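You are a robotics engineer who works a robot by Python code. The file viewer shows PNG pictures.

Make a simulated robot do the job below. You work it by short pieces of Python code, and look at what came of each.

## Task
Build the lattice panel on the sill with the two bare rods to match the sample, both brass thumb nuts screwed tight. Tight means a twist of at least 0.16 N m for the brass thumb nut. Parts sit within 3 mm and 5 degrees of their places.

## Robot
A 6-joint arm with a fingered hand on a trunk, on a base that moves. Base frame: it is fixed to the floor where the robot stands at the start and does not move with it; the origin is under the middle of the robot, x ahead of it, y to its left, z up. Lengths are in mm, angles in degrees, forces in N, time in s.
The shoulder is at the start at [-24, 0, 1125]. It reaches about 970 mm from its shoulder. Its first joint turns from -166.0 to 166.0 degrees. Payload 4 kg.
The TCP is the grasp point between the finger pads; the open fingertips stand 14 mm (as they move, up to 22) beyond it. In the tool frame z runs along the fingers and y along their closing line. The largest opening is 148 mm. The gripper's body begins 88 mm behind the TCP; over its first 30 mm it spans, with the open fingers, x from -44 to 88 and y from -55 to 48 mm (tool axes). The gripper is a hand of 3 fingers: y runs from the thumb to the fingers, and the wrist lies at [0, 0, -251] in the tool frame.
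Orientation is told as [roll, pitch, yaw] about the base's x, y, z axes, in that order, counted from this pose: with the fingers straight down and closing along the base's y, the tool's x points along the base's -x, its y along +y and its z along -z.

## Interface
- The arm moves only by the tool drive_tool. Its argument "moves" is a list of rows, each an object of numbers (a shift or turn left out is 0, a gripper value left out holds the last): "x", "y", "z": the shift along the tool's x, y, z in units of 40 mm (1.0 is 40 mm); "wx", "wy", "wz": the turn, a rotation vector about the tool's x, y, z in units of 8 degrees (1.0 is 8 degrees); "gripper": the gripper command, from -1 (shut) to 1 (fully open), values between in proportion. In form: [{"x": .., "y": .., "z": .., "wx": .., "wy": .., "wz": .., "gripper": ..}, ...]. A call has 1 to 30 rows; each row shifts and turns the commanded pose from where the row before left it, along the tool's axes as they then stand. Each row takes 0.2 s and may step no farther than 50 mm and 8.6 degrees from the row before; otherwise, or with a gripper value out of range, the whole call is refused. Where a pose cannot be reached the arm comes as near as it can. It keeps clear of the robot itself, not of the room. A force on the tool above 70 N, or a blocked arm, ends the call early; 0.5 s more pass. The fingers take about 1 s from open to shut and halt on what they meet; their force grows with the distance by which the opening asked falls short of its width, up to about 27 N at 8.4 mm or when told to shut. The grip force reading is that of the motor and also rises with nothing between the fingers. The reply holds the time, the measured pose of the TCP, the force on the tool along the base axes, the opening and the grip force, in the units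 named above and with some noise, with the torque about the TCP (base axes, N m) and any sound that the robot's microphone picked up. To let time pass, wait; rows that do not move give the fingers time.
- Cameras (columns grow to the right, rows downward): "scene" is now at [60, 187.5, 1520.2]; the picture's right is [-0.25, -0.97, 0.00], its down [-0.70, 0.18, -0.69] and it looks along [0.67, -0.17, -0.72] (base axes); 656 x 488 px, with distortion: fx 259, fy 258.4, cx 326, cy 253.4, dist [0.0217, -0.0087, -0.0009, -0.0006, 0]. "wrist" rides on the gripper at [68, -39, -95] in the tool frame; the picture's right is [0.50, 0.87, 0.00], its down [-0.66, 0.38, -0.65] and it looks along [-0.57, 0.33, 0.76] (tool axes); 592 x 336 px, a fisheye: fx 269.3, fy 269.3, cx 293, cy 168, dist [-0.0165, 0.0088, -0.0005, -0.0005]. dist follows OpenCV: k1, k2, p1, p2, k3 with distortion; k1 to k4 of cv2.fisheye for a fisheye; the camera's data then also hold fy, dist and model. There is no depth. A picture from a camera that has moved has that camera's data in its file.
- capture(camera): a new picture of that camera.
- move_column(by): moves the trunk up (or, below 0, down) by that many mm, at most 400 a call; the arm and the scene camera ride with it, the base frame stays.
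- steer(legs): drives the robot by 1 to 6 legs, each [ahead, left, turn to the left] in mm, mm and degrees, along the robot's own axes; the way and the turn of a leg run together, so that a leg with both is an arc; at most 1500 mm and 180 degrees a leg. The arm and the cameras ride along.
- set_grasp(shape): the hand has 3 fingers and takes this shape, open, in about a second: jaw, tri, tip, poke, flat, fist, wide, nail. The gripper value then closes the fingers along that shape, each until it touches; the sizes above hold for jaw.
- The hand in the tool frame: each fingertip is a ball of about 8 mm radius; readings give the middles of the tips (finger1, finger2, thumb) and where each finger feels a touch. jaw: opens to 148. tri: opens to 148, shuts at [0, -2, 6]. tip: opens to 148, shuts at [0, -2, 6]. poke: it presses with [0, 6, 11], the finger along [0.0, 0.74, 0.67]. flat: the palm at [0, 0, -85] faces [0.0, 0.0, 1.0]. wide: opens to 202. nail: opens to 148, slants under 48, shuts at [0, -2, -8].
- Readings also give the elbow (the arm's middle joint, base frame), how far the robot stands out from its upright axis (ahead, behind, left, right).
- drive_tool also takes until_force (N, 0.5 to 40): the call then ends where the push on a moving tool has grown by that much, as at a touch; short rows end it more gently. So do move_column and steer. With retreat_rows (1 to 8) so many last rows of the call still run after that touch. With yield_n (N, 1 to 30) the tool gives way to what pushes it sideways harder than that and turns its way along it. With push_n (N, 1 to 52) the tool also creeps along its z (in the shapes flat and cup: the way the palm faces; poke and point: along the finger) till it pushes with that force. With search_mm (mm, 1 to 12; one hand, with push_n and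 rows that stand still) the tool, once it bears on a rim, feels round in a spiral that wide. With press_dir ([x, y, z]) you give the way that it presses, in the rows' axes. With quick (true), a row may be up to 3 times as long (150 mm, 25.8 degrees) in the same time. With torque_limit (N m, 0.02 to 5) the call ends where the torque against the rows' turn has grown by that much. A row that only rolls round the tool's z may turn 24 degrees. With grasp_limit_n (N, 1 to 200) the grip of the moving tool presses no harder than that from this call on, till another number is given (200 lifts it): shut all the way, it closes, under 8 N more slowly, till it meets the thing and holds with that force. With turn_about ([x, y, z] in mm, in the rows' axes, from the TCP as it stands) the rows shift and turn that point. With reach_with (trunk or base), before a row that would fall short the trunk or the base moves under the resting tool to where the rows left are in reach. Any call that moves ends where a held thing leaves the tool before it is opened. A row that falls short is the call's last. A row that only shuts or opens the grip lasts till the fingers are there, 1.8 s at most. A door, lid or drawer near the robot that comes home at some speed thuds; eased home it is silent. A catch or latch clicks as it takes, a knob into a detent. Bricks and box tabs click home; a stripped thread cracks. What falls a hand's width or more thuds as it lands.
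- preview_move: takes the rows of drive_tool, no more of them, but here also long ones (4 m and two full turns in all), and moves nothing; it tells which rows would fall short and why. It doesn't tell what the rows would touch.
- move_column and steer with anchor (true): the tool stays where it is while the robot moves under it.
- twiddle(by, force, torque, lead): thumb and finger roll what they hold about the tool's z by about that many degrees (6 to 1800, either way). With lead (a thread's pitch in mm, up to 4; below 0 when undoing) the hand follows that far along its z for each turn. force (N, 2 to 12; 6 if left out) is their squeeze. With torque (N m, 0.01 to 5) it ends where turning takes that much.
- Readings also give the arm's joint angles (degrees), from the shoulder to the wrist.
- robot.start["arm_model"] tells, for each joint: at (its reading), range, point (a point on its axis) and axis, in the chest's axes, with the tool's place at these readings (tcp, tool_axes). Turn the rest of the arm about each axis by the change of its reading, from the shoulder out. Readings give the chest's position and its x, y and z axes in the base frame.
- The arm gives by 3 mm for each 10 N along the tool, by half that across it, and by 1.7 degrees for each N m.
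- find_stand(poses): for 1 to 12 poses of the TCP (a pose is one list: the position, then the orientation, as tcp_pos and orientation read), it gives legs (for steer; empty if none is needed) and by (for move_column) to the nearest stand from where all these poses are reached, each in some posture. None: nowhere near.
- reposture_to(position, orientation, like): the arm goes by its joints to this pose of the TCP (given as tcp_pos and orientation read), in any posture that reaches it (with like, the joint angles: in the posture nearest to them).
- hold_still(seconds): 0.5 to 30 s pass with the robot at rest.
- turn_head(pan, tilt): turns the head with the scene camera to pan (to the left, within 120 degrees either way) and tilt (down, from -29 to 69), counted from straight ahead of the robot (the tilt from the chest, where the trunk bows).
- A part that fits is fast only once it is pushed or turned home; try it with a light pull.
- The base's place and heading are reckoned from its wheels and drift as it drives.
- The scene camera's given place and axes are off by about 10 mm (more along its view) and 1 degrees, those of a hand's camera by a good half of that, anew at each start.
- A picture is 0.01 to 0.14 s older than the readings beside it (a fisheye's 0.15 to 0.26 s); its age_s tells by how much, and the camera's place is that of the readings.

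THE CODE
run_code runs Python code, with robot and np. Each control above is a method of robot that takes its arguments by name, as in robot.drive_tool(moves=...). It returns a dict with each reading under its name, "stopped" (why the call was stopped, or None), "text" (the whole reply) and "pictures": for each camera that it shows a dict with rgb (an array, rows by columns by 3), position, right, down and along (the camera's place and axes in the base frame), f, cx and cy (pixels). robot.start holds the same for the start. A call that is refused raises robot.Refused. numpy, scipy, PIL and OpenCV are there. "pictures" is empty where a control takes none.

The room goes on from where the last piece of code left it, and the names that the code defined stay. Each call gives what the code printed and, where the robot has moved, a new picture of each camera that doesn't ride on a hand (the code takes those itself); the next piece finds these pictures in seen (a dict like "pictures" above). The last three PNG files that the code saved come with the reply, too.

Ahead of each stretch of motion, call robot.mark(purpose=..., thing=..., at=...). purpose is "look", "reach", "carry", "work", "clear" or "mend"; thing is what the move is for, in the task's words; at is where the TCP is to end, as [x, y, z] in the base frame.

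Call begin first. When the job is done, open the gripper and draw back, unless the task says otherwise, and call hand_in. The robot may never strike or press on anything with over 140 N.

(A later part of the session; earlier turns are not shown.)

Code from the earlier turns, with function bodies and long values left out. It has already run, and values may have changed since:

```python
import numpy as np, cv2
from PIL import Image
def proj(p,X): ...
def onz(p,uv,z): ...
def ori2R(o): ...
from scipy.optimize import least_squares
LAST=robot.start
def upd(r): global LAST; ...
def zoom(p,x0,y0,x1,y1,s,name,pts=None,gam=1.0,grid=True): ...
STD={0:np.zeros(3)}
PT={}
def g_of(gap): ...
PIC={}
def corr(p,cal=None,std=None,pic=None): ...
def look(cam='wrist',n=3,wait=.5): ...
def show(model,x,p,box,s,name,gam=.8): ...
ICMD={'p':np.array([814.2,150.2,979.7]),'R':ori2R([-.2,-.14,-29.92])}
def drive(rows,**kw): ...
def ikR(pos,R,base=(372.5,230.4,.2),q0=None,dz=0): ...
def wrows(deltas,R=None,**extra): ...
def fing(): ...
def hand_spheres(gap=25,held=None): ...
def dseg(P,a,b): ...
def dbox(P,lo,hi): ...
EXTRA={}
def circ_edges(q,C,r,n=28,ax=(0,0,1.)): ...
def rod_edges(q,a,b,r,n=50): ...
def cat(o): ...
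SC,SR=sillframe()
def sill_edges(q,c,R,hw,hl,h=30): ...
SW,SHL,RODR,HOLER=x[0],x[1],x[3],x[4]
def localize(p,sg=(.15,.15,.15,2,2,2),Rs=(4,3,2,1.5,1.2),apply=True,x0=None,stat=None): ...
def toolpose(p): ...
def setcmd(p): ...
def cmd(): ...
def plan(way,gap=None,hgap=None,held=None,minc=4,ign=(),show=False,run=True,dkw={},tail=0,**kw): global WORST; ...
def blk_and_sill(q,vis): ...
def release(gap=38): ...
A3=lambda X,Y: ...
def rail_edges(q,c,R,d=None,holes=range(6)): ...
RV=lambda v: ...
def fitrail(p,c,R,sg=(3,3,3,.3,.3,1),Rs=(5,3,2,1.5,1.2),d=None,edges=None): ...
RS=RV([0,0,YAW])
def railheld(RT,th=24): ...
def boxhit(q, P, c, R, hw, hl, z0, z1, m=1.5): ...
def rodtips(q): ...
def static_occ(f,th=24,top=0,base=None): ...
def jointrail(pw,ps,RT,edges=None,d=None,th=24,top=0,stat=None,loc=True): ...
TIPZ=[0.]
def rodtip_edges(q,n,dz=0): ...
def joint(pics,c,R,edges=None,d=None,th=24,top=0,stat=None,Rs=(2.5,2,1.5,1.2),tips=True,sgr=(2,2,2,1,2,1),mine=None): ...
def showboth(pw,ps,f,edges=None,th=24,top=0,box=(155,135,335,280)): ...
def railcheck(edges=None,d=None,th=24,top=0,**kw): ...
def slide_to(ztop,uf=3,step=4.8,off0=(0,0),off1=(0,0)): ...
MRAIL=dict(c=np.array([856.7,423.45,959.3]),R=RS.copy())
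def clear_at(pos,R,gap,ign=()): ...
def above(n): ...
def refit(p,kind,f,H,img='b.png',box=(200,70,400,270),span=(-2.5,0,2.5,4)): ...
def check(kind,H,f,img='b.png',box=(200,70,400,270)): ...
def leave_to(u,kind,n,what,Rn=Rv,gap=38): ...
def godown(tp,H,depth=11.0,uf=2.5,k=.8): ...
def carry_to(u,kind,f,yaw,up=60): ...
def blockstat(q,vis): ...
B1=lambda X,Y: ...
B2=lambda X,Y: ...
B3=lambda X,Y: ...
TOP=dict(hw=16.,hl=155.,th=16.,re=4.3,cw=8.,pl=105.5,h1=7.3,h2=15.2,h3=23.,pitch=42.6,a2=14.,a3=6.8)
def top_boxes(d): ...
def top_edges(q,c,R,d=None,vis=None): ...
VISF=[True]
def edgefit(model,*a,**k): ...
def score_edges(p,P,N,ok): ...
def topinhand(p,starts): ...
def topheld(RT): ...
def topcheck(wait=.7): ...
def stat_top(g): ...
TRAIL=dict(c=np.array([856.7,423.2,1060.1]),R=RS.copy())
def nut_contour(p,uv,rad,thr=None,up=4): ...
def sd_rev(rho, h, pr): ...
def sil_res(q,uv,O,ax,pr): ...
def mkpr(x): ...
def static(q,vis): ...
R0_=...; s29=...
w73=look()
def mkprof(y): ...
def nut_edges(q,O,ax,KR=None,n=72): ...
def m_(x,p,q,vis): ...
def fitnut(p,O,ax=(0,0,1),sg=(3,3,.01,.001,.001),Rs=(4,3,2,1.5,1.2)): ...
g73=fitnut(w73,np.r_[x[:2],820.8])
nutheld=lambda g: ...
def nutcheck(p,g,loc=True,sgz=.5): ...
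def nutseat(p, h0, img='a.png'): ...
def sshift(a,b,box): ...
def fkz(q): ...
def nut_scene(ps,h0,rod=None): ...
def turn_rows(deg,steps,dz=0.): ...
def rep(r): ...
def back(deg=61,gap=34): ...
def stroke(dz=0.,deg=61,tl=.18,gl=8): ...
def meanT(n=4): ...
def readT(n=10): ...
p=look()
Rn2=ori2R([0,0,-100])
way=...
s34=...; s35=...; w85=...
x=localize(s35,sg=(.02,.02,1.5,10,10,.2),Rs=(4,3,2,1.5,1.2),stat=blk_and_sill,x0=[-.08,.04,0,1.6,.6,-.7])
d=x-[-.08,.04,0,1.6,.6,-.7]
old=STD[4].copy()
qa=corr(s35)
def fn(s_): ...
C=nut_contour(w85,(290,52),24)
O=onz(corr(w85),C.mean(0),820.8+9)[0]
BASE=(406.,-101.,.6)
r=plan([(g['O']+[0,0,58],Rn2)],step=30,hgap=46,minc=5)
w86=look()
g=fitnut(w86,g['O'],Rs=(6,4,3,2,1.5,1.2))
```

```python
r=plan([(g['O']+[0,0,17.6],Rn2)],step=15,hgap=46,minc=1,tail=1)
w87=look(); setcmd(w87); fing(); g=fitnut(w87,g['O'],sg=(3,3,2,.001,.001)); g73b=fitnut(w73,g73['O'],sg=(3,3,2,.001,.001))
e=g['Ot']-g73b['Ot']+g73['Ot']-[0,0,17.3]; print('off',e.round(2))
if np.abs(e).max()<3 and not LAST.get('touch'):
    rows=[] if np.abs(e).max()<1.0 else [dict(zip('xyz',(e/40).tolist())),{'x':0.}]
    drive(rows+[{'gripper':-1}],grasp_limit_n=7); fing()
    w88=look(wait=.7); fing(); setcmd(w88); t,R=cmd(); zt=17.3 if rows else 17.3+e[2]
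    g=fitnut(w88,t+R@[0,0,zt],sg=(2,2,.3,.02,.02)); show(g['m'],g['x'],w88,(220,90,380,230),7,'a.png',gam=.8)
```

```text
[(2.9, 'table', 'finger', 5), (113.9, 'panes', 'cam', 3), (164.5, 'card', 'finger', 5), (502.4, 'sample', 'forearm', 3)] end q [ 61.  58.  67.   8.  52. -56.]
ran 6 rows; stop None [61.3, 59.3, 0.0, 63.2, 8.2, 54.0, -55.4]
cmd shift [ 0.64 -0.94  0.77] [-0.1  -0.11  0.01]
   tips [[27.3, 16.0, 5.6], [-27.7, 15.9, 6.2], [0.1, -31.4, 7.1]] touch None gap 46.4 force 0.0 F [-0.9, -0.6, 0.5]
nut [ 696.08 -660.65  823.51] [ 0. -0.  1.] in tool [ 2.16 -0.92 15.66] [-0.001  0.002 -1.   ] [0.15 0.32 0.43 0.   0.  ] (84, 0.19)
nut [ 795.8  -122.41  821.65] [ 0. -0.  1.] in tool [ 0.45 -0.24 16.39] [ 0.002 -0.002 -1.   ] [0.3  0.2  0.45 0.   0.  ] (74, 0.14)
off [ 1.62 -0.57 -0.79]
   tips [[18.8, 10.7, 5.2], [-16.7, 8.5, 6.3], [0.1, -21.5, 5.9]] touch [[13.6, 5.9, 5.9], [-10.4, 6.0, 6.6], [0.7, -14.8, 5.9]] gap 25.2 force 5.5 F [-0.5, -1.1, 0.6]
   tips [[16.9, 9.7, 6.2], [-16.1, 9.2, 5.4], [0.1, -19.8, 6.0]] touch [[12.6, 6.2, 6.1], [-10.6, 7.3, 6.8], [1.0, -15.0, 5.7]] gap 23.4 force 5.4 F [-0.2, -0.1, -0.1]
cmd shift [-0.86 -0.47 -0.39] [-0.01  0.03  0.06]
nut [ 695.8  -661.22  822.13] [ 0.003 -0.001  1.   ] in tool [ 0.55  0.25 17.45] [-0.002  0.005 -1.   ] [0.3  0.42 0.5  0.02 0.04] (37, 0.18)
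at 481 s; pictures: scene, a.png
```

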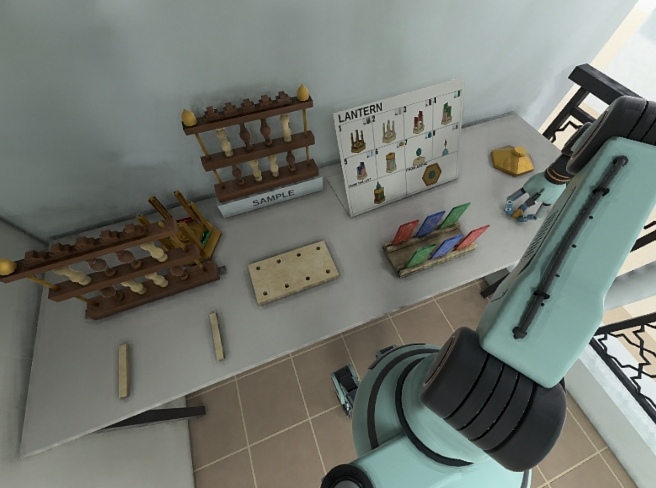

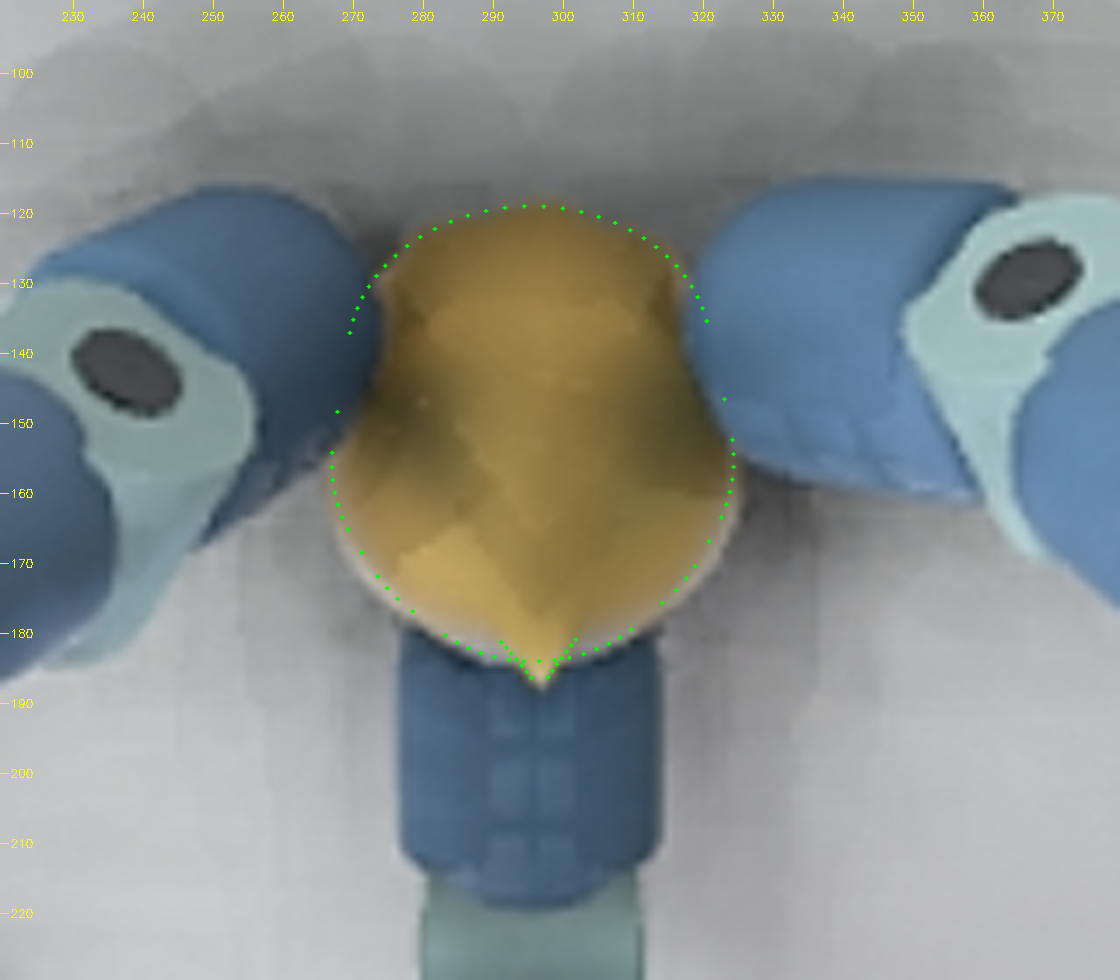

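```python
ROD='rodR'; TIPP=PT[ROD+'top']+[0,0,TIPZ[0]]
robot.mark(purpose='carry',thing='brass thumb nut',at=(TIPP+[0,0,12]).round(0).tolist())
Rp=ori2R([0,0,100]); Ph=TIPP+[0,0,33]-Rp@g['Ot']; t,R=cmd()
way=[(t+[0,0,45],None),(t+[5,60,165],ori2R([0,0,-85])),((790,-200,1075),ori2R([0,0,0])),(Ph+[-14,-70,6],Rp),(Ph,Rp)]
r=plan(way,hgap=24,held=nutheld(g),ign=('table',),step=44,astep=8.3,rad=50,minc=8,run=False,show=True)
```

```text
1 [ 695. -662.  857.] [ 61.  56.  67.   8.  54. -56.] 0.0 (114.1, 'panes', 'cam')
2 [ 696. -653.  898.] [ 61.  51.  69.   8.  56. -57.] 0.0 (116.3, 'panes', 'cam')
3 [ 698. -636.  937.] [ 61.  45.  73.   8.  58. -61.] 0.0 (122.7, 'panes', 'cam')
4 [ 699. -615.  974.] [ 60.  40.  77.   8.  60. -65.] 0.0 (124.7, 'panes', 'finger')
5 [ 705. -584. 1003.] [ 59.  35.  82.   7.  60. -70.] 0.0 (108.0, 'panes', 'finger')
6 [ 713. -547. 1014.] [ 56.  30.  88.   7.  59. -76.] 0.0 (86.8, 'panes', 'finger')
7 [ 721. -509. 1021.] [ 53.  25.  93.   7.  57. -81.] 0.0 (67.6, 'panes', 'finger')
8 [ 730. -471. 1028.] [ 49.  21.  98.   7.  56. -85.] 0.0 (58.6, 'panes', 'held')
9 [ 738. -433. 1034.] [ 46.  18. 102.   7.  55. -89.] 0.0 (62.8, 'panes', 'held')
10 [ 747. -395. 1041.] [ 41.  15. 105.   6.  54. -93.] 0.0 (70.1, 'panes', 'held')
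11 [ 755. -357. 1048.] [ 37.  12. 108.   6.  54. -96.] 0.0 (78.0, 'panes', 'held')
12 [ 764. -318. 1054.] [ 32.   9. 110.   5.  54. -99.] 0.0 (86.5, 'panes', 'held')
13 [ 772. -280. 1061.] [  27.    7.  112.    4.   55. -102.] 0.0 (95.3, 'panes', 'held')
14 [ 781. -242. 1068.] [  22.    5.  112.    3.   56. -104.] 0.0 (103.0, 'card', 'finger')
15 [ 788. -206. 1074.] [  16.    4.  112.    3.   56. -106.] 0.0 (99.6, 'card', 'finger')
16 [ 793. -170. 1079.] [  11.    3.  112.    2.   57. -108.] 0.0 (98.7, 'card', 'finger')
17 [ 798. -136. 1083.] [   6.    3.  112.    1.   58. -111.] 0.0 (99.8, 'card', 'finger')
18 [ 802. -103. 1088.] [   1.    3.  111.    0.   59. -114.] 0.0 (101.8, 'card', 'finger')
19 [ 806.  -69. 1092.] [  -4.    3.  110.   -1.   59. -116.] 0.0 (100.9, 'card', 'palm')
20 [ 810.  -35. 1096.] [  -9.    4.  108.   -1.   61. -119.] 0.0 (93.2, 'card', 'finger')
21 [ 814.   -2. 1101.] [ -13.    5.  105.   -2.   62. -123.] 0.0 (121.3, 'card', 'wrist')
22 [ 818.   32. 1105.] [ -18.    7.  102.   -3.   63. -126.] 0.0 (125.0, 'card', 'cam')
23 [ 822.   66. 1109.] [ -22.    9.   99.   -3.   65. -130.] 0.0 (136.5, 'card', 'cam')
24 [ 826.   99. 1114.] [ -25.   12.   95.   -4.   67. -134.] 0.0 (138.5, 'toprail', 'finger')
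25 [ 830.  133. 1118.] [ -29.   14.   91.   -4.   69. -139.] 0.0 (113.4, 'toprail', 'finger')
26 [ 834.  167. 1123.] [ -32.   17.   85.   -4.   71. -144.] 0.0 (92.5, 'toprail', 'finger')
27 [ 839.  205. 1126.] [ -35.   21.   79.   -5.   74. -148.] 0.0 (69.1, 'toprail', 'finger')
28 [ 846.  247. 1127.] [ -39.   27.   70.   -5.   77. -150.] 0.0 (45.1, 'rodR', 'held')
29 [ 852.  278. 1124.] [ -41.   31.   63.   -5.   80. -148.] 0.0 (27.3, 'rodR', 'held')
30 [ 854.  288. 1123.] [ -41.   33.   60.   -5.   81. -148.] 0.0 (25.1, 'rodR', 'held')
[(25.1, 'rodR', 'held', 30), (35.7, 'toprail', 'finger', 30), (58.6, 'panes', 'held', 8), (64.3, 's_u4', 'finger', 30)] end q [ -41.   33.   60.   -5.   81. -148.]
NOT RUN 30 25.1 every row is in reach
fingertips at the last pose, as now bent (base frame): [[845.0, 270.0, 1120.0], [840.0, 303.0, 1120.0], [871.0, 293.0, 1120.0]]
at 481 s; pictures: scene
```

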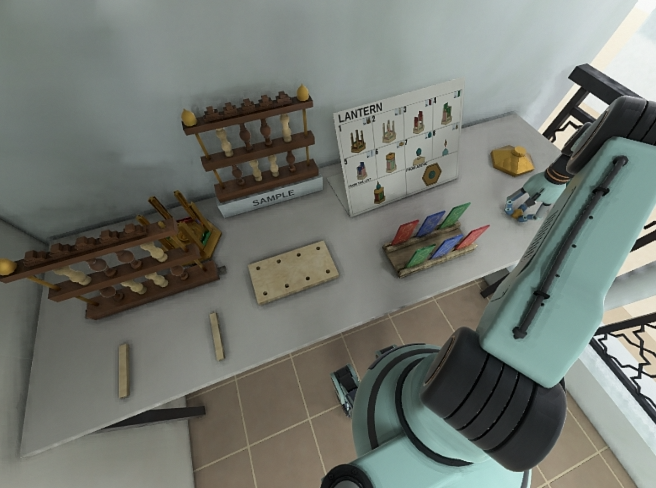

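```python
r=plan(way,hgap=24,held=nutheld(g),ign=('table',),step=44,astep=8.3,rad=50,minc=8)
TRAIL['c']=np.array([856.55,423.1,1060.1])
w89=look(wait=.7); fing(); print(LAST['mean force']); s36=look('scene',n=6,wait=0); g0=dict(g)
g2=nutcheck(w89,g); zoom(w89,0,0,592,336,2,'b.png',gam=.7)
```

```text
[(25.1, 'rodR', 'held', 30), (35.7, 'toprail', 'finger', 30), (58.6, 'panes', 'held', 8), (64.3, 's_u4', 'finger', 30)] end q [ -41.   33.   60.   -5.   81. -148.]
ran 30 rows; stop None [-40.6, 32.4, 0.0, 61.4, -5.0, 80.5, -148.5]
   tips [[17.3, 9.7, 4.6], [-16.1, 9.8, 6.2], [0.1, -19.8, 6.0]] touch [[12.7, 6.8, 5.4], [-11.4, 6.6, 6.0], [-0.6, -14.2, 6.4]] gap 24.5 force 7.4 F [1.0, -0.7, -1.4]
[-0.09, 0.26, -0.94]
loc 150 [-0.05  0.29  0.2   1.46  0.7  -2.14] [0.07 0.06 0.07 0.27 0.3  0.35] (528, 0.18)
cmd shift [-0.24  0.85 -0.17] [-0.03  0.1   0.26]
nut [ 853.81  288.63 1106.68] [0.007 0.015 1.   ] in tool [ 0.66  0.32 16.45] [-0.013 -0.007 -1.   ] [0.42 0.42 0.77 0.03 0.03] (38, 0.24)
base - rod tip [-0.32  0.71 33.83]
at 488 s; pictures: scene, a.png, b.png
```

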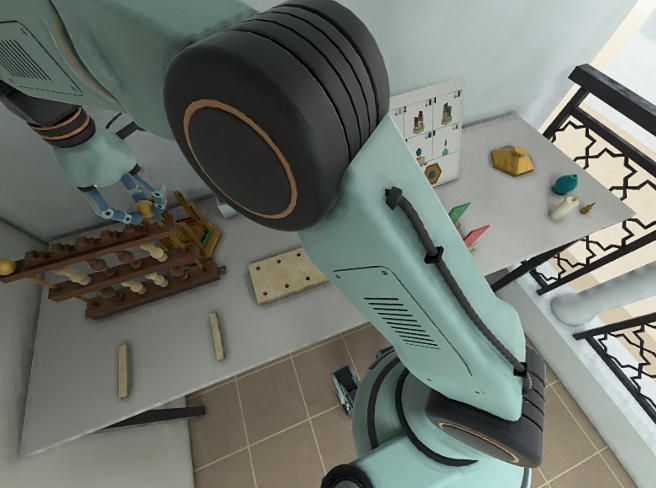

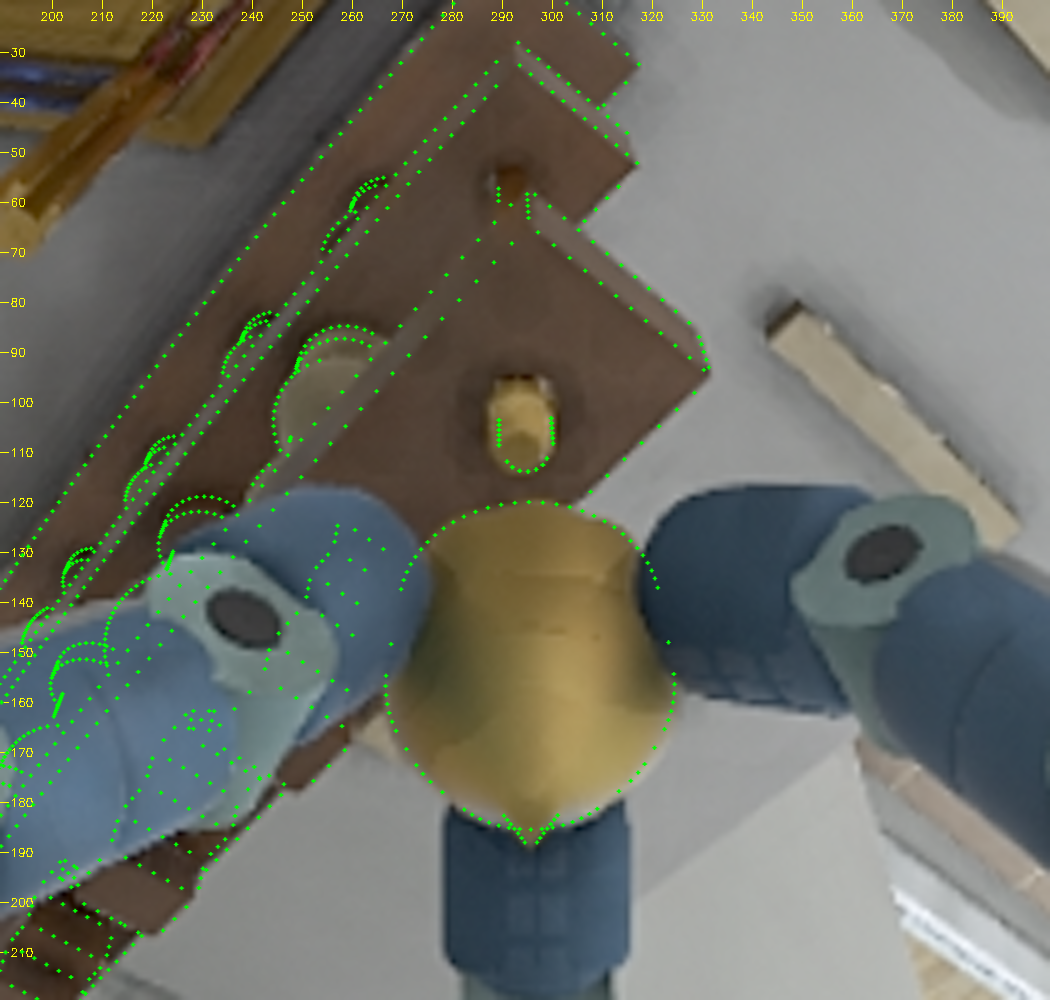

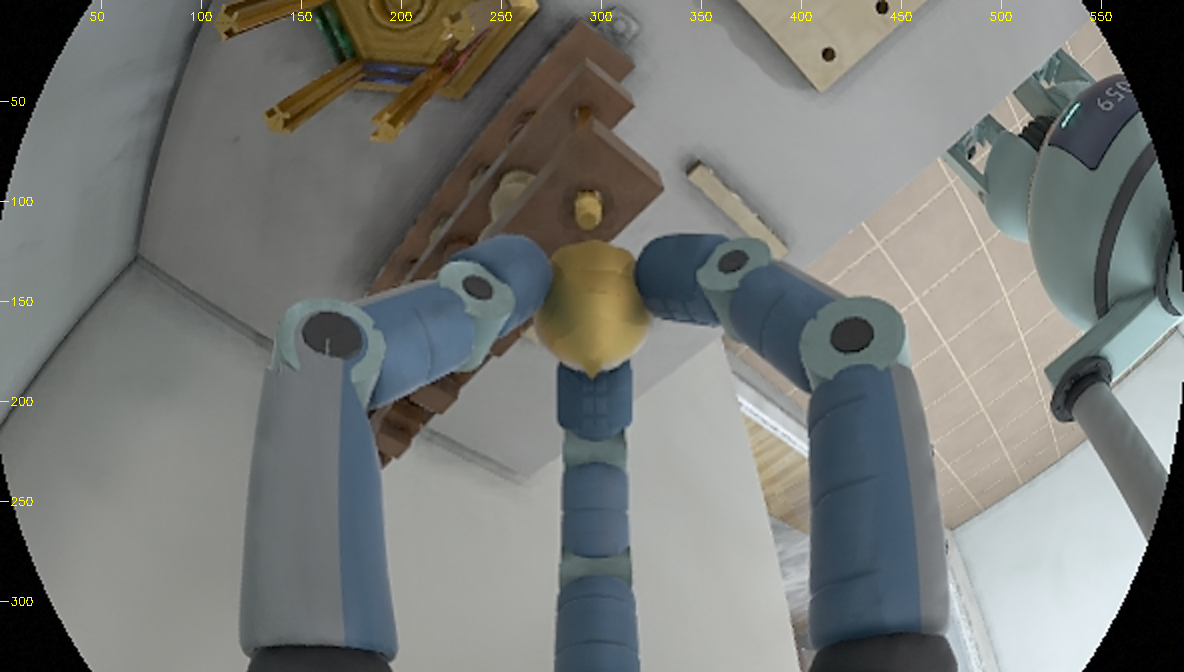

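```python
q=corr(w89); uv=proj(q,TIPP)[0]; print(uv); TIPP=onz(q,uv+[-.6,-.2],TIPP[2])[0]; print(TIPP)
g=g2; g['Ot']=np.array([.45,.35,16.8]); g['at']=np.array([-.004,0,-1.])
P1=TIPP+[0,0,2.5]-Rp@g['Ot']; t,R=cmd()
r=plan([((P1+t)/2*[0,0,1]+P1*[1,1,0],Rp),(P1,Rp)],hgap=24,step=11,rad=6,minc=0,ign=('rodR',))
w90=look(wait=.6); fing(); g2=nutcheck(w90,g,sgz=.2); e=TIPP-g2['O']
if np.hypot(*e[:2])<2.5:
    D=[[e[0]*.9,e[1]*.9,-.3]]+[[0,0,-s] for s in(.8,1,1,1,1,1,1,1,1,1,1,1)]
    r=drive(wrows(D),until_force=3); rep(r)
    w91=look(wait=.6); print(LAST['mean force'],LAST['torque']); g2=nutcheck(w91,g,sgz=.5)
```

```text
[294.75872011 110.06537397]
[ 854.50681033  288.04805909 1072.85467515]
[(14.1, 'toprail', 'finger', 5), (40.3, 's_u4', 'finger', 5), (83.0, 's_u3', 'finger', 5), (105.7, 'lantern', 'finger', 5)] end q [ -41.   34.   64.   -5.   76. -148.]
ran 5 rows; stop None [-40.2, 32.9, 0.0, 65.2, -5.0, 76.0, -148.0]
   tips [[16.8, 10.8, 5.8], [-16.1, 9.8, 6.2], [0.1, -20.6, 5.8]] touch [[13.4, 6.8, 6.1], [-10.7, 6.7, 6.3], [0.8, -14.1, 6.3]] gap 23.4 force 6.6 F [0.9, 0.7, -1.4]
loc 152 [-0.13  0.19  0.18  1.29  1.37 -2.51] [0.07 0.05 0.07 0.24 0.29 0.27] (504, 0.21)
cmd shift [0.   0.09 1.58] [-0.07  0.12 -0.19]
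nut [ 854.3   287.89 1076.88] [0.006 0.002 1.   ] in tool [ 0.65  0.55 16.85] [-0.    -0.004 -1.   ] [0.51 0.42 0.38 0.05 0.05] (34, 0.22)
base - rod tip [-0.2  -0.16  4.03]
  t 492.0 yaw 100.5 j7 -148.1 T [0.01, 0.03, -0.04] F [0.0, -0.3, -0.2] gap 24.7 7.4 tips [[16.8, 10.8, 5.8], [-15.5, 9.2, 4.5], [0.1, -19.2, 4.8]] touch [[13.1, 6.5, 6.7], [-11.1, 7.7, 4.8], [-0.4, -13.9, 5.1]] stopped in row 8: the force on the tool changed by as much as was asked; the commanded pose now lies on the row's line, as far along as the tool got []
[-0.04, 0.27, -0.3] [-0.01, -0.02, 0.0]
loc 153 [-0.12  0.22  0.23  0.35  2.15 -1.47] [0.07 0.05 0.08 0.25 0.29 0.27] (484, 0.23)
cmd shift [-0.28  1.72 -1.41] [-0.12  0.22  0.24]
nut [ 855.94  286.61 1075.52] [0.022 0.04  0.999] in tool [ 1.39 -0.02 14.66] [-0.034 -0.027 -0.999] [0.61 0.68 0.95 0.07 0.08] (34, 0.29)
base - rod tip [ 1.43 -1.43  2.67]
at 493 s; pictures: scene, a.png
```

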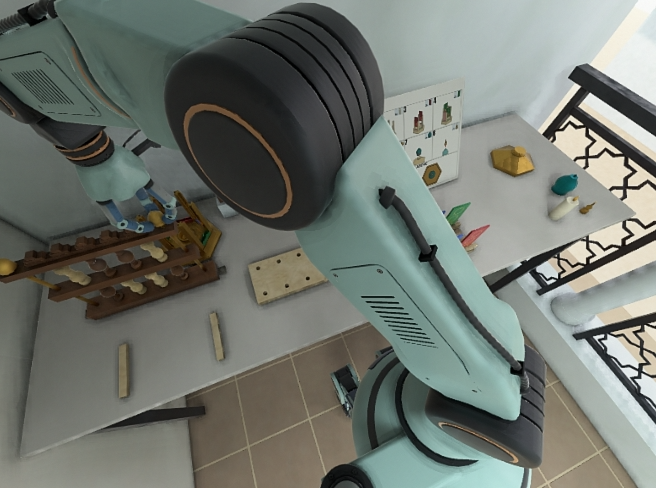

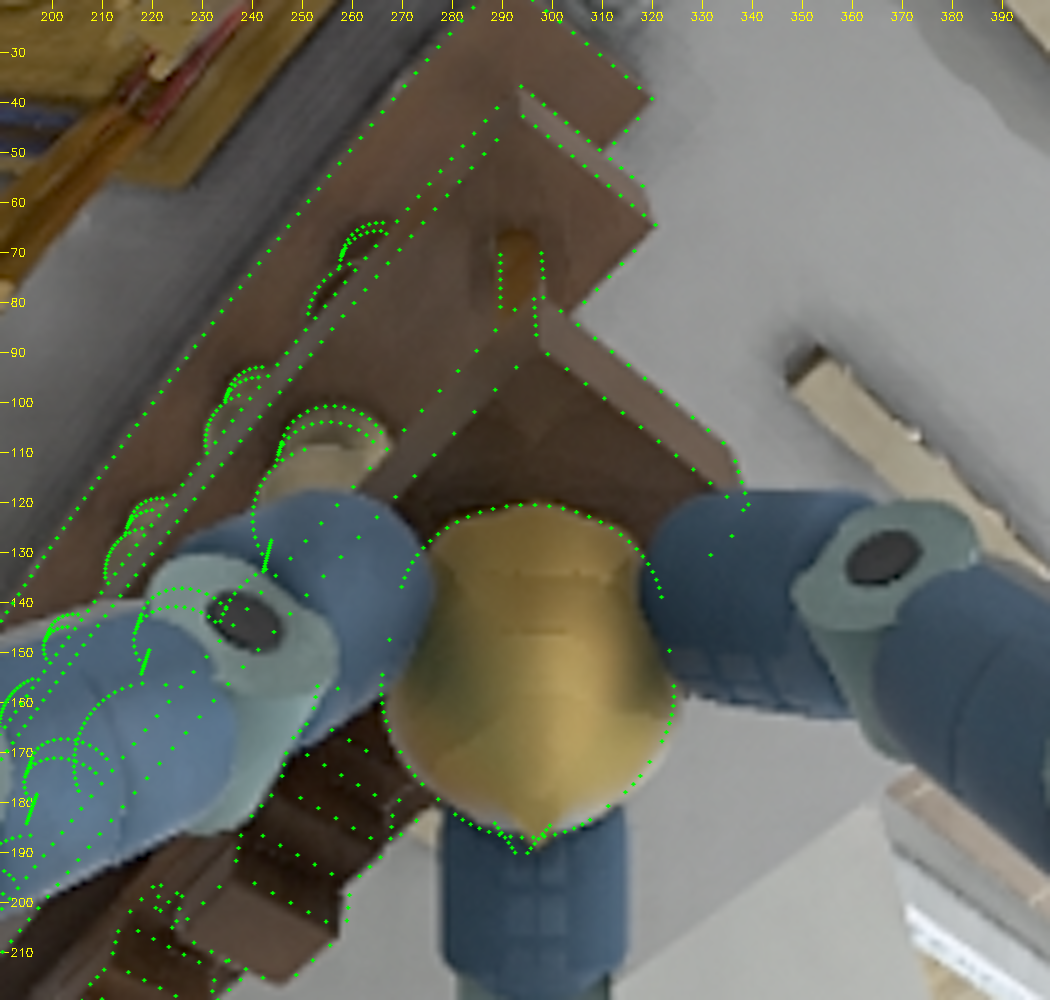

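```python
s37=look('scene',n=8,wait=0)
a=zoom(s36,125,180,190,240,10,None,gam=.7); b=zoom(s37,125,180,190,240,10,None,gam=.7); Image.fromarray(np.hstack([a,b])).save('b.png')
for q7 in([-40.6,32.4,0,61.4,-5.0,80.5,-148.5],[-40.2,32.9,0,65.2,-5.0,76.0,-148.0],LAST['joint angles']): print(q7,fkz(q7).round(1))
for p in(w89,w90,w91): print(toolpose(p)[0].round(2))
# cameras, both rails and the rod fitted together over the three wrist pictures
pics=[w89,w90,w91]; P0={p['id']:PIC.pop(p['id']) for p in pics}; ix={p['id']:i for i,p in enumerate(pics)}
def m_(x,p,q,vis):
    y=x[9+6*ix[p['id']]:][:6]; cc=q['position']; q2=dict(q,position=cc+y[3:]); Rt_=RV([0,0,x[2]])@RS; ct=TRAIL['c']+[x[0],x[1],0]; Rm_=RV([0,0,x[5]])@RS; cm=MRAIL['c']+[x[3],x[4],0]
    T=PT['rodRtop']+x[6:9]; VISF[0]=vis
    low=cat([sill_edges(q2,SC,SR,SW,SHL),rod_edges(q2,PT['rodR']+[0,0,115],T-[0,0,35],RODR,30),blockstat(q2,vis)]); mid=rail_edges(q2,cm,Rm_,holes=[]); top=top_edges(q2,ct,Rt_)
    tip=cat([rod_edges(q2,T-[0,0,10],T-[0,0,2.5],4.0,14),circ_edges(q2,T,2.45,24)])
    P,N,ok=cat([low,mid])
    if vis:
        ok=ok&~boxhit(q2,P,ct,Rt_,16,155,-16,0,1.)&~boxhit(q2,P,ct,Rt_,8,106,0,23,1); n0=len(low[0]); ok[:n0]&=~boxhit(q2,P[:n0],cm,Rm_,16,155,-24,0,1.)
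    P,N,ok=cat([(P,N,ok),(top[0],top[1],top[2]&(np.hypot(*(top[0]-T)[:,:2].T)>6)),tip,tip])
    if vis:
        t_,R_=toolpose(p); d=P-cc; d/=np.linalg.norm(d,axis=1)[:,None]; c=t_+R_@[.5,.5,6.5]-cc; ok=ok&(np.linalg.norm(c-(d@c)[:,None]*d,axis=1)>17.5)
    Rx=RV(y[:3]); return (P-cc-y[3:])@Rx+cc,N@Rx,ok
x0=np.r_[np.zeros(8),.3,np.concatenate([P0[p['id']] for p in pics])]
def pri(x):
    Y=x[9:].reshape(3,6); return np.r_[(x[:9]-x0[:9])/[.7,.7,.3,.7,.7,.3,.3,.3,.6]*2,(Y/[.25,.25,.25,3,3,2]).ravel()*2]
x,sd,inf,T=edgefit(m_,x0,pri,pics,Rs=(2,1.5,1.2,1.2)); print(x[:9].round(2),sd[:9].round(2),x[9:].reshape(3,6).round(2),inf)
a=show(m_,x,w89,(265,45,345,130),8,None); Image.fromarray(a).save('a.png')
for i,p in enumerate(pics): PIC[p['id']]=x[9+6*i:15+6*i]
TIP2=PT['rodRtop']+x[6:9]; print(TIP2.round(2))
for p,z in((w90,16.8),(w91,16.1)):
    t,R=toolpose(p); print('rod tip in tool',(R.T@(TIP2-t)).round(2)); g3=fitnut(p,t+R@[.6,.6,z],(0,0,1),sg=(1,1,.15,.01,.01),Rs=(2,1.5,1.2)); print('  base-tip',(g3['O']-TIP2).round(2))
show(g3['m'],g3['x'],w91,(250,105,340,200),9,'c.png')
```

```text
[-40.6, 32.4, 0, 61.4, -5.0, 80.5, -148.5] [ 453.5  377.7 1124. ]
[-40.2, 32.9, 0, 65.2, -5.0, 76.0, -148.0] [ 454.9  377.  1095.5]
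[-40.0, 33.1, 0.0, 65.5, -5.0, 75.5, -148.1] [ 456.4  376.  1091.4]
[ 854.04  289.35 1123.13]
[ 854.77  288.64 1093.73]
[ 855.69  288.01 1090.18]
[-0.01 -0.12 -0.23 -0.32 -0.2   0.02  0.15  0.22  0.74] [0.34 0.34 0.07 0.22 0.25 0.1  0.36 0.43 1.  ] [[-0.24  0.23  0.21  0.98  1.14 -1.63]
 [-0.31  0.13  0.11  0.71  1.62 -1.99]
 [-0.28  0.17  0.15 -0.2   2.32 -0.95]] (1346, 0.15)
[ 854.27  288.14 1073.29]
rod tip in tool [ 0.4   0.14 20.71]
nut [ 853.87  287.79 1077.16] [0.006 0.007 1.   ] in tool [ 0.68  0.6  16.85] [-0.002 -0.006 -1.   ] [0.29 0.27 0.29 0.02 0.02] (36, 0.25)
  base-tip [-0.4  -0.34  3.87]
rod tip in tool [-0.41  0.98 17.19]
nut [ 854.97  287.28 1074.37] [0.001 0.002 1.   ] in tool [ 0.56  0.44 16.11] [ 0.003 -0.    -1.   ] [0.28 0.27 0.29 0.02 0.02] (32, 0.27)
  base-tip [ 0.7  -0.86  1.08]
at 493 s; pictures: b.png, a.png, c.png
```

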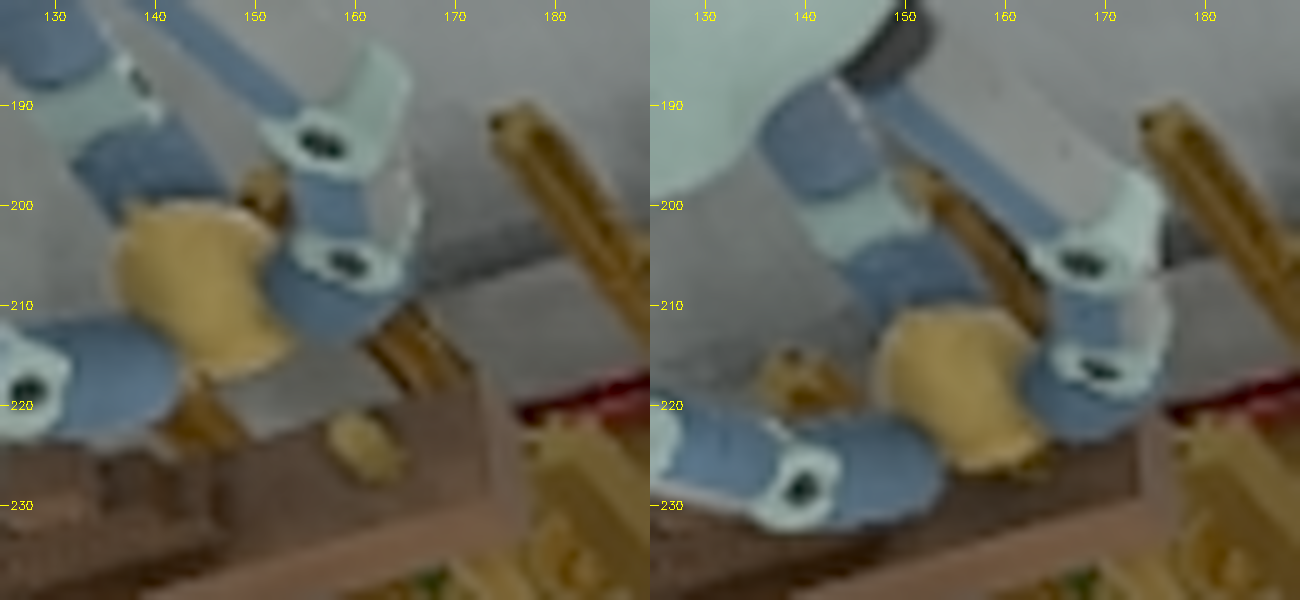

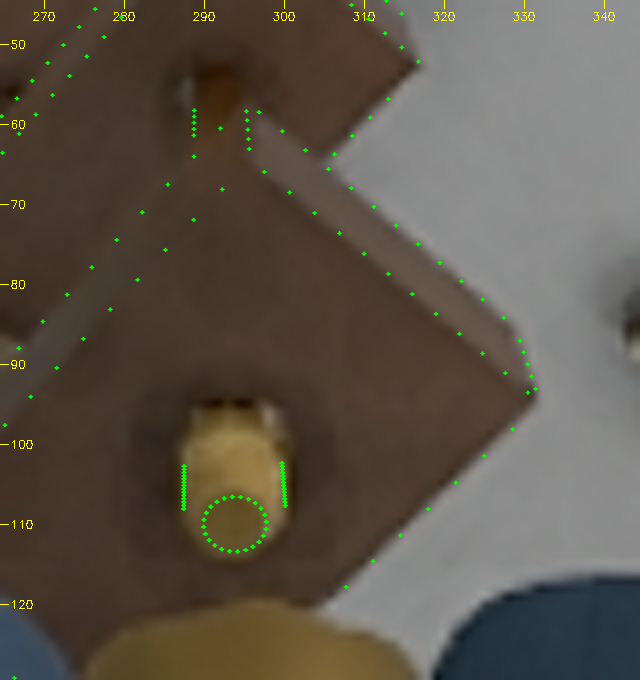

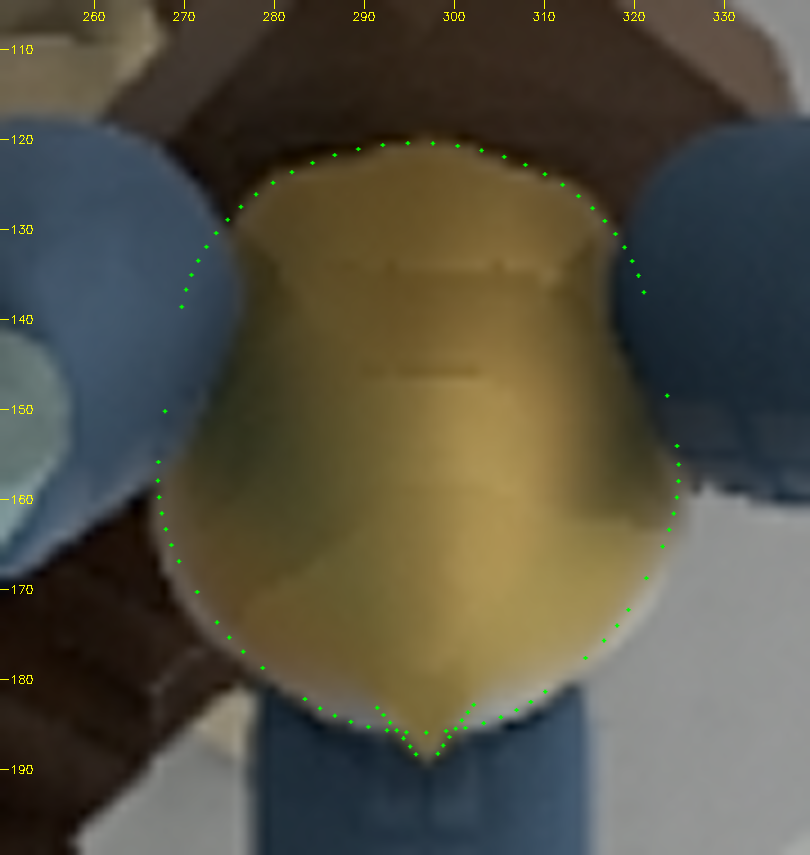

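```python
robot.mark(purpose='mend',thing='brass thumb nut',at=(TIPP+[0,0,12]).round(0).tolist())
setcmd(w91); TIPP=TIP2.copy()
rows=wrows([[-.19,.23,0]]*5)+[{'x':0.}]*8
r=drive(rows,push_n=2); print(r['text'])
w92=look(wait=.5); print(LAST['mean force'],fkz(LAST['joint angles'])); g['Ot']=np.array([.55,.45,16.3]); g2=nutcheck(w92,g,sgz=.3)
```

```text
cmd shift [-0.38 -0.03  0.31] [-0.16 -0.05 -0.08]
t: 495.4
tcp_pos: [852.2, 289.1, 1084.2]
orientation: [-0.2, -0.1, 100.5]
wrist_force: [-0.1, 0.3, 2.5]
mean force: [0.0, 0.05, -1.01]
torque: [0.0, -0.01, -0.01]
finger_gap: 24.8
finger_force: 7.2
shape: tip
fingertips: [[16.8, 10.8, 5.8], [-15.5, 9.2, 4.5], [0.1, -19.2, 4.8]]
touch: [[12.5, 6.8, 6.0], [-10.8, 8.1, 4.8], [-0.3, -13.6, 4.6]]
joint angles: [-40.1, 33.3, 0.0, 66.4, -5.0, 74.4, -147.9]
elbow: [597.0, 58.3, 1391.6]
joints allow a turn about the tool's z of: [320.0, -20.0]
trunk travel left (down, up): [-275.0, 42.0]
robot x, y, heading: [410.6, -102.8, 1.5]
stands out: [526.0, 278.0, 432.0, 260.0]
chest position: [352.4, -100.8, 1129.8]
chest axes: [[0.9909, 0.0249, -0.1321], [-0.0252, 0.9997, 0.0001], [0.132, 0.0032, 0.9912]]
head pan, tilt: [-22.1, 60.1]
[0.06, 0.32, 1.88] [ 455.10340353  377.36523403 1082.92189665]
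loc 155 [-0.03  0.1   0.12  0.06  1.42 -2.33] [0.07 0.05 0.07 0.23 0.27 0.23] (496, 0.25)
cmd shift [ 0.3   0.34 -8.13] [0.21 0.02 0.11]
nut [ 854.79  288.16 1067.66] [0.014 0.039 0.999] in tool [ 1.3   0.09 14.69] [-0.035 -0.019 -0.999] [0.63 0.69 1.   0.06 0.08] (33, 0.4)
base - rod tip [ 0.51  0.02 -5.63]
at 496 s; pictures: scene, a.png
```

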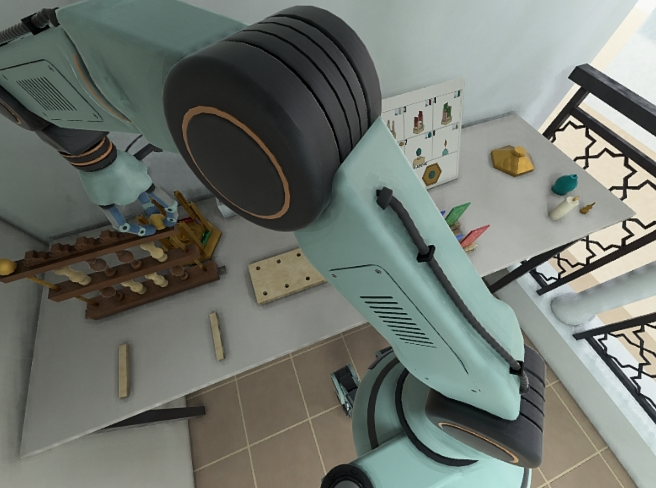

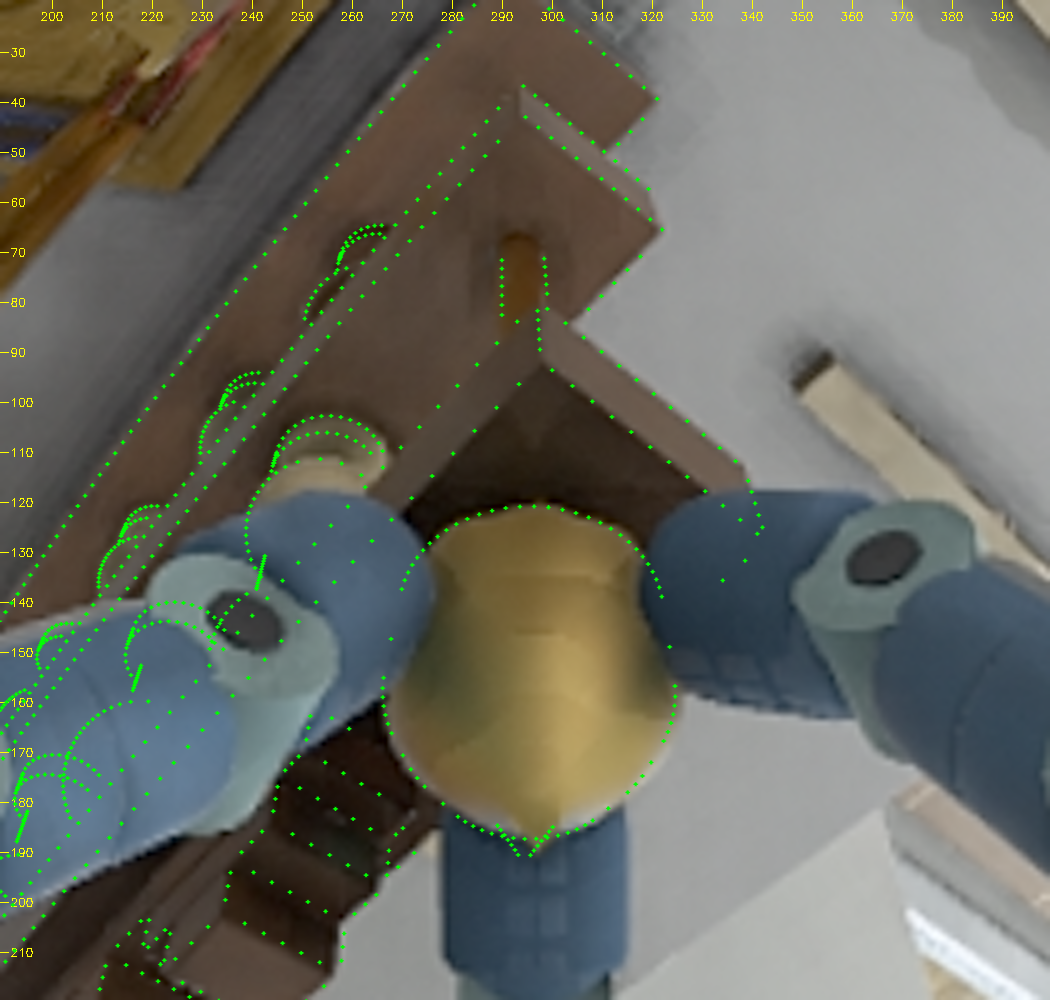

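```python
robot.mark(purpose='work',thing='brass thumb nut',at=(TIPP+[0,0,4]).round(0).tolist())
def crestclear(z,gap,yaws=np.arange(0,120,5)):
    S_=hand_spheres(gap); return min(float((np.minimum.reduce([dbox((np.r_[TIPP[:2],z]+S_[:,:3]@ori2R([0,0,y_]).T-TRAIL['c'])@RS,(-w,y-l,z0),(w,y+l,z1)) for y,w,l,z0,z1 in top_boxes(TOP)[1:]])-S_[:,3]).min()) for y_ in yaws)
for z in(1079,1080,1081,1082,1083,1085,1087,1089): print(z,round(crestclear(z,24),1),round(crestclear(z,34),1))
LONG=[.35,.7]+[1]*13+[.7,.35]
rows=turn_rows(306,LONG,1.1); print(max(w['wz'] for w in rows)*8,robot.preview_move(moves=rows)['text'][:50])
r=drive(rows,torque_limit=0.15); rep(r); print(fkz(r['joint angles']).round(1))
w93=look(wait=.5); rep(LAST); g2=nutseat(w93,5.5); print(cmd()[0])
```

```text
1079 -1.1 -3.2
1080 -0.2 -2.7
1081 0.6 -2.0
1082 1.5 -1.4
1083 2.1 -0.6
1085 3.4 1.0
1087 4.9 2.5
1089 6.5 3.8
20.26490066225166 every row is in reach
fingertips at the last pose,
  t 499.8 yaw 154.4 j7 158.3 T [0.0, -0.03, 0.01] F [1.8, -1.0, 3.5] gap 23.5 7.2 tips [[15.6, 11.4, 4.9], [-16.3, 10.5, 6.6], [0.0, -18.1, 6.3]] touch [[12.7, 7.2, 5.5], [-10.4, 7.4, 6.0], [-1.1, -14.1, 5.9]] None []
[ 455.   377.3 1082.8]
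  t 500.3 yaw 154.5 j7 158.2 T [-0.02, 0.0, 0.03] F [1.6, -1.1, 2.3] gap 23.9 7.6 tips [[15.6, 11.4, 4.9], [-16.1, 10.1, 4.7], [0.0, -18.1, 6.3]] touch [[11.9, 7.5, 4.8], [-11.6, 6.8, 5.4], [-0.4, -14.3, 5.9]] None []
loc 156 [ 0.05  0.15  0.02  1.13  0.59 -1.66] [0.05 0.04 0.03 0.16 0.23 0.16] (1276, 0.26)
cmd shift [-0.   -0.62  0.87] [ 0.23  0.02 -0.27]
nut [ 854.55  288.14 1066.33] [ 0.001 -0.     1.   ] in tool [ 0.26  0.72 15.79] [-0.002 -0.002 -1.   ] [0.47 0.17 0.63 0.01 0.01] (36, 0.27)
nut [ 854.56  288.14 1066.35] [ 0.001 -0.     1.   ] in tool [ 0.27  0.72 15.77] [-0.002 -0.002 -1.   ] [0.47 0.17 0.63 0.01 0.01] (36, 0.27)
nut [ 854.58  288.14 1066.38] [ 0.001 -0.     1.   ] in tool [ 0.29  0.71 15.74] [-0.002 -0.002 -1.   ] [0.48 0.17 0.64 0.01 0.01] (36, 0.27)
gap under nut [0.28 0.   6.23] score 32
[ 854.65991889  288.8533282  1082.12502238]
at 500 s; pictures: scene, a.png
```

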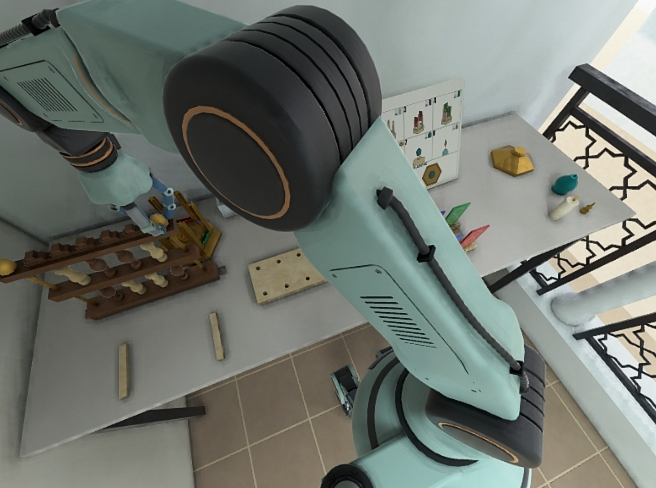

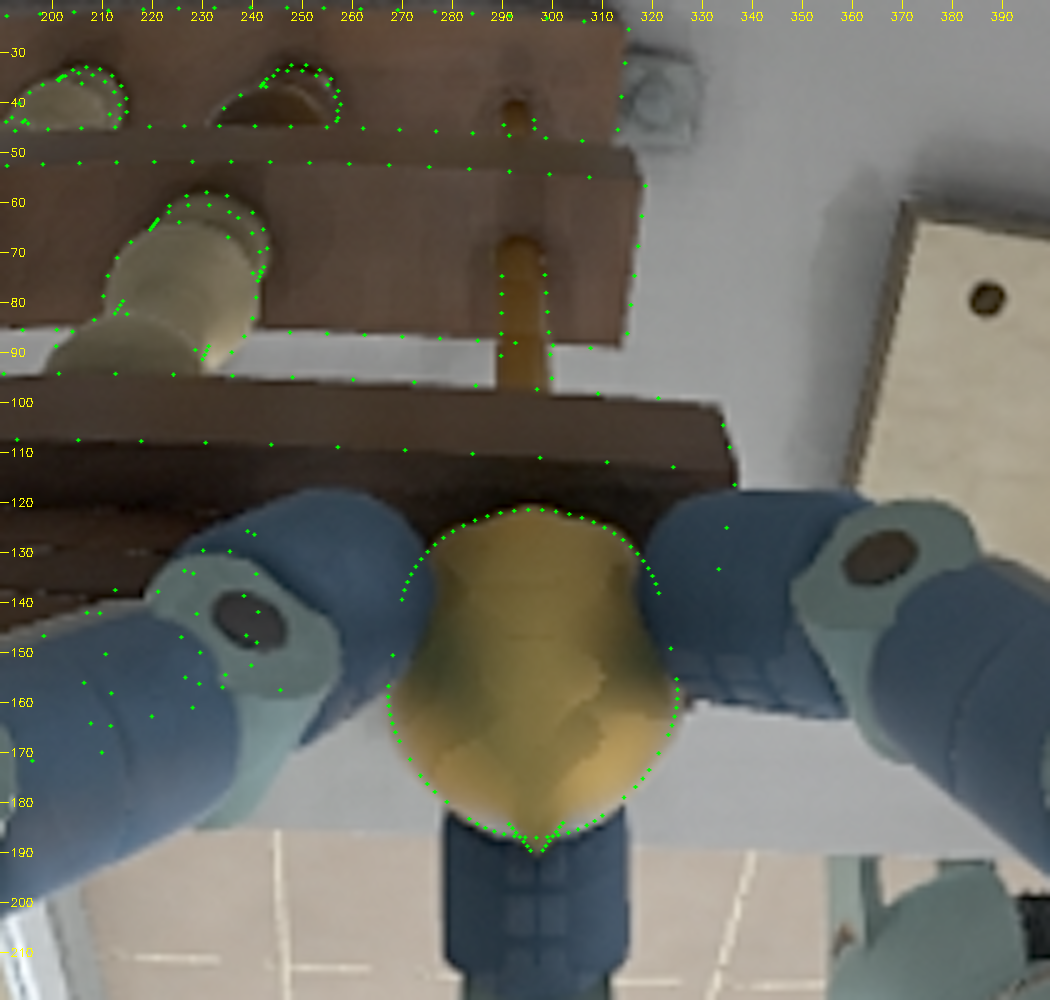

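```python
def longback(zup,zend,deg=306,trim=(0,0)):
    z=cmd()[0][2]; rows=[{'gripper':g_of(34)}]+wrows([[trim[0],trim[1],zup-z]])+turn_rows(-deg,LONG)
    rows[-2]['z']=float((zup-zend)*.5/40); rows[-1]['z']=float((zup-zend)*.5/40)
    r=drive(rows); rep(r); return r
def longturn(dz,deg=306):
    r=drive([{'gripper':-1}]+turn_rows(deg,LONG,dz),grasp_limit_n=8,torque_limit=0.15); rep(r); print('   fk z',fkz(r['joint angles'])[2].round(1)); return r
ICMD['p'][2]-=.6   # the push of 2 N had raised the hand by that much
r=longback(1086.5,1083.3,trim=(0,-.4))
if not r['stopped'] and not r.get('touch'):
    r=longturn(1.2)
    w94=look(wait=.5); rep(LAST); print(LAST['mean force']); g2=nutseat(w94,5); print(cmd()[0])
```

```text
t 505.5 yaw 101.0 j7 -148.6 T [-0.01, 0.0, 0.0] F [0.8, 0.2, -0.1] gap 33.1 0.0 tips [[20.4, 12.5, 6.3], [-20.7, 11.8, 6.4], [-0.1, -24.5, 6.0]] touch None None []
  t 509.7 yaw 154.9 j7 157.6 T [-0.01, 0.01, 0.0] F [0.5, -0.2, 0.5] gap 23.9 8.2 tips [[17.4, 9.4, 5.4], [-17.7, 10.0, 4.4], [-0.4, -19.4, 6.1]] touch [[11.6, 6.1, 5.0], [-12.1, 8.3, 5.4], [-0.2, -12.4, 4.7]] None []
   fk z 1080.9
  t 510.2 yaw 155.0 j7 157.5 T [-0.05, -0.07, 0.03] F [-0.1, 0.2, 0.6] gap 23.9 8.0 tips [[17.4, 9.4, 5.4], [-17.7, 10.0, 4.4], [-0.4, -19.4, 6.1]] touch [[12.3, 6.8, 4.4], [-12.1, 8.4, 4.6], [-0.3, -13.0, 5.2]] None []
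[0.12, -0.1, -0.24]
loc 157 [ 0.1   0.2  -0.03  0.84  0.17 -1.36] [0.05 0.04 0.03 0.16 0.22 0.16] (1304, 0.26)
cmd shift [ 0.43  0.27 -1.46] [0.19 0.02 0.52]
nut [ 854.43  288.2  1065.18] [ 0.001 -0.     1.   ] in tool [-0.29  0.84 15.46] [-0.003 -0.005 -1.   ] [0.43 0.17 0.58 0.01 0.01] (34, 0.23)
nut [ 854.43  288.2  1065.18] [ 0.001 -0.     1.   ] in tool [-0.29  0.84 15.46] [-0.003 -0.005 -1.   ] [0.43 0.17 0.57 0.01 0.01] (34, 0.22)
nut [ 854.45  288.2  1065.21] [ 0.001 -0.     1.   ] in tool [-0.27  0.83 15.43] [-0.003 -0.005 -1.   ] [0.43 0.17 0.58 0.01 0.01] (34, 0.23)
gap under nut [0.16 0.06 5.08] score 34
[ 855.0804697   288.7339298  1080.64389907]
at 510 s; pictures: scene, a.png
```

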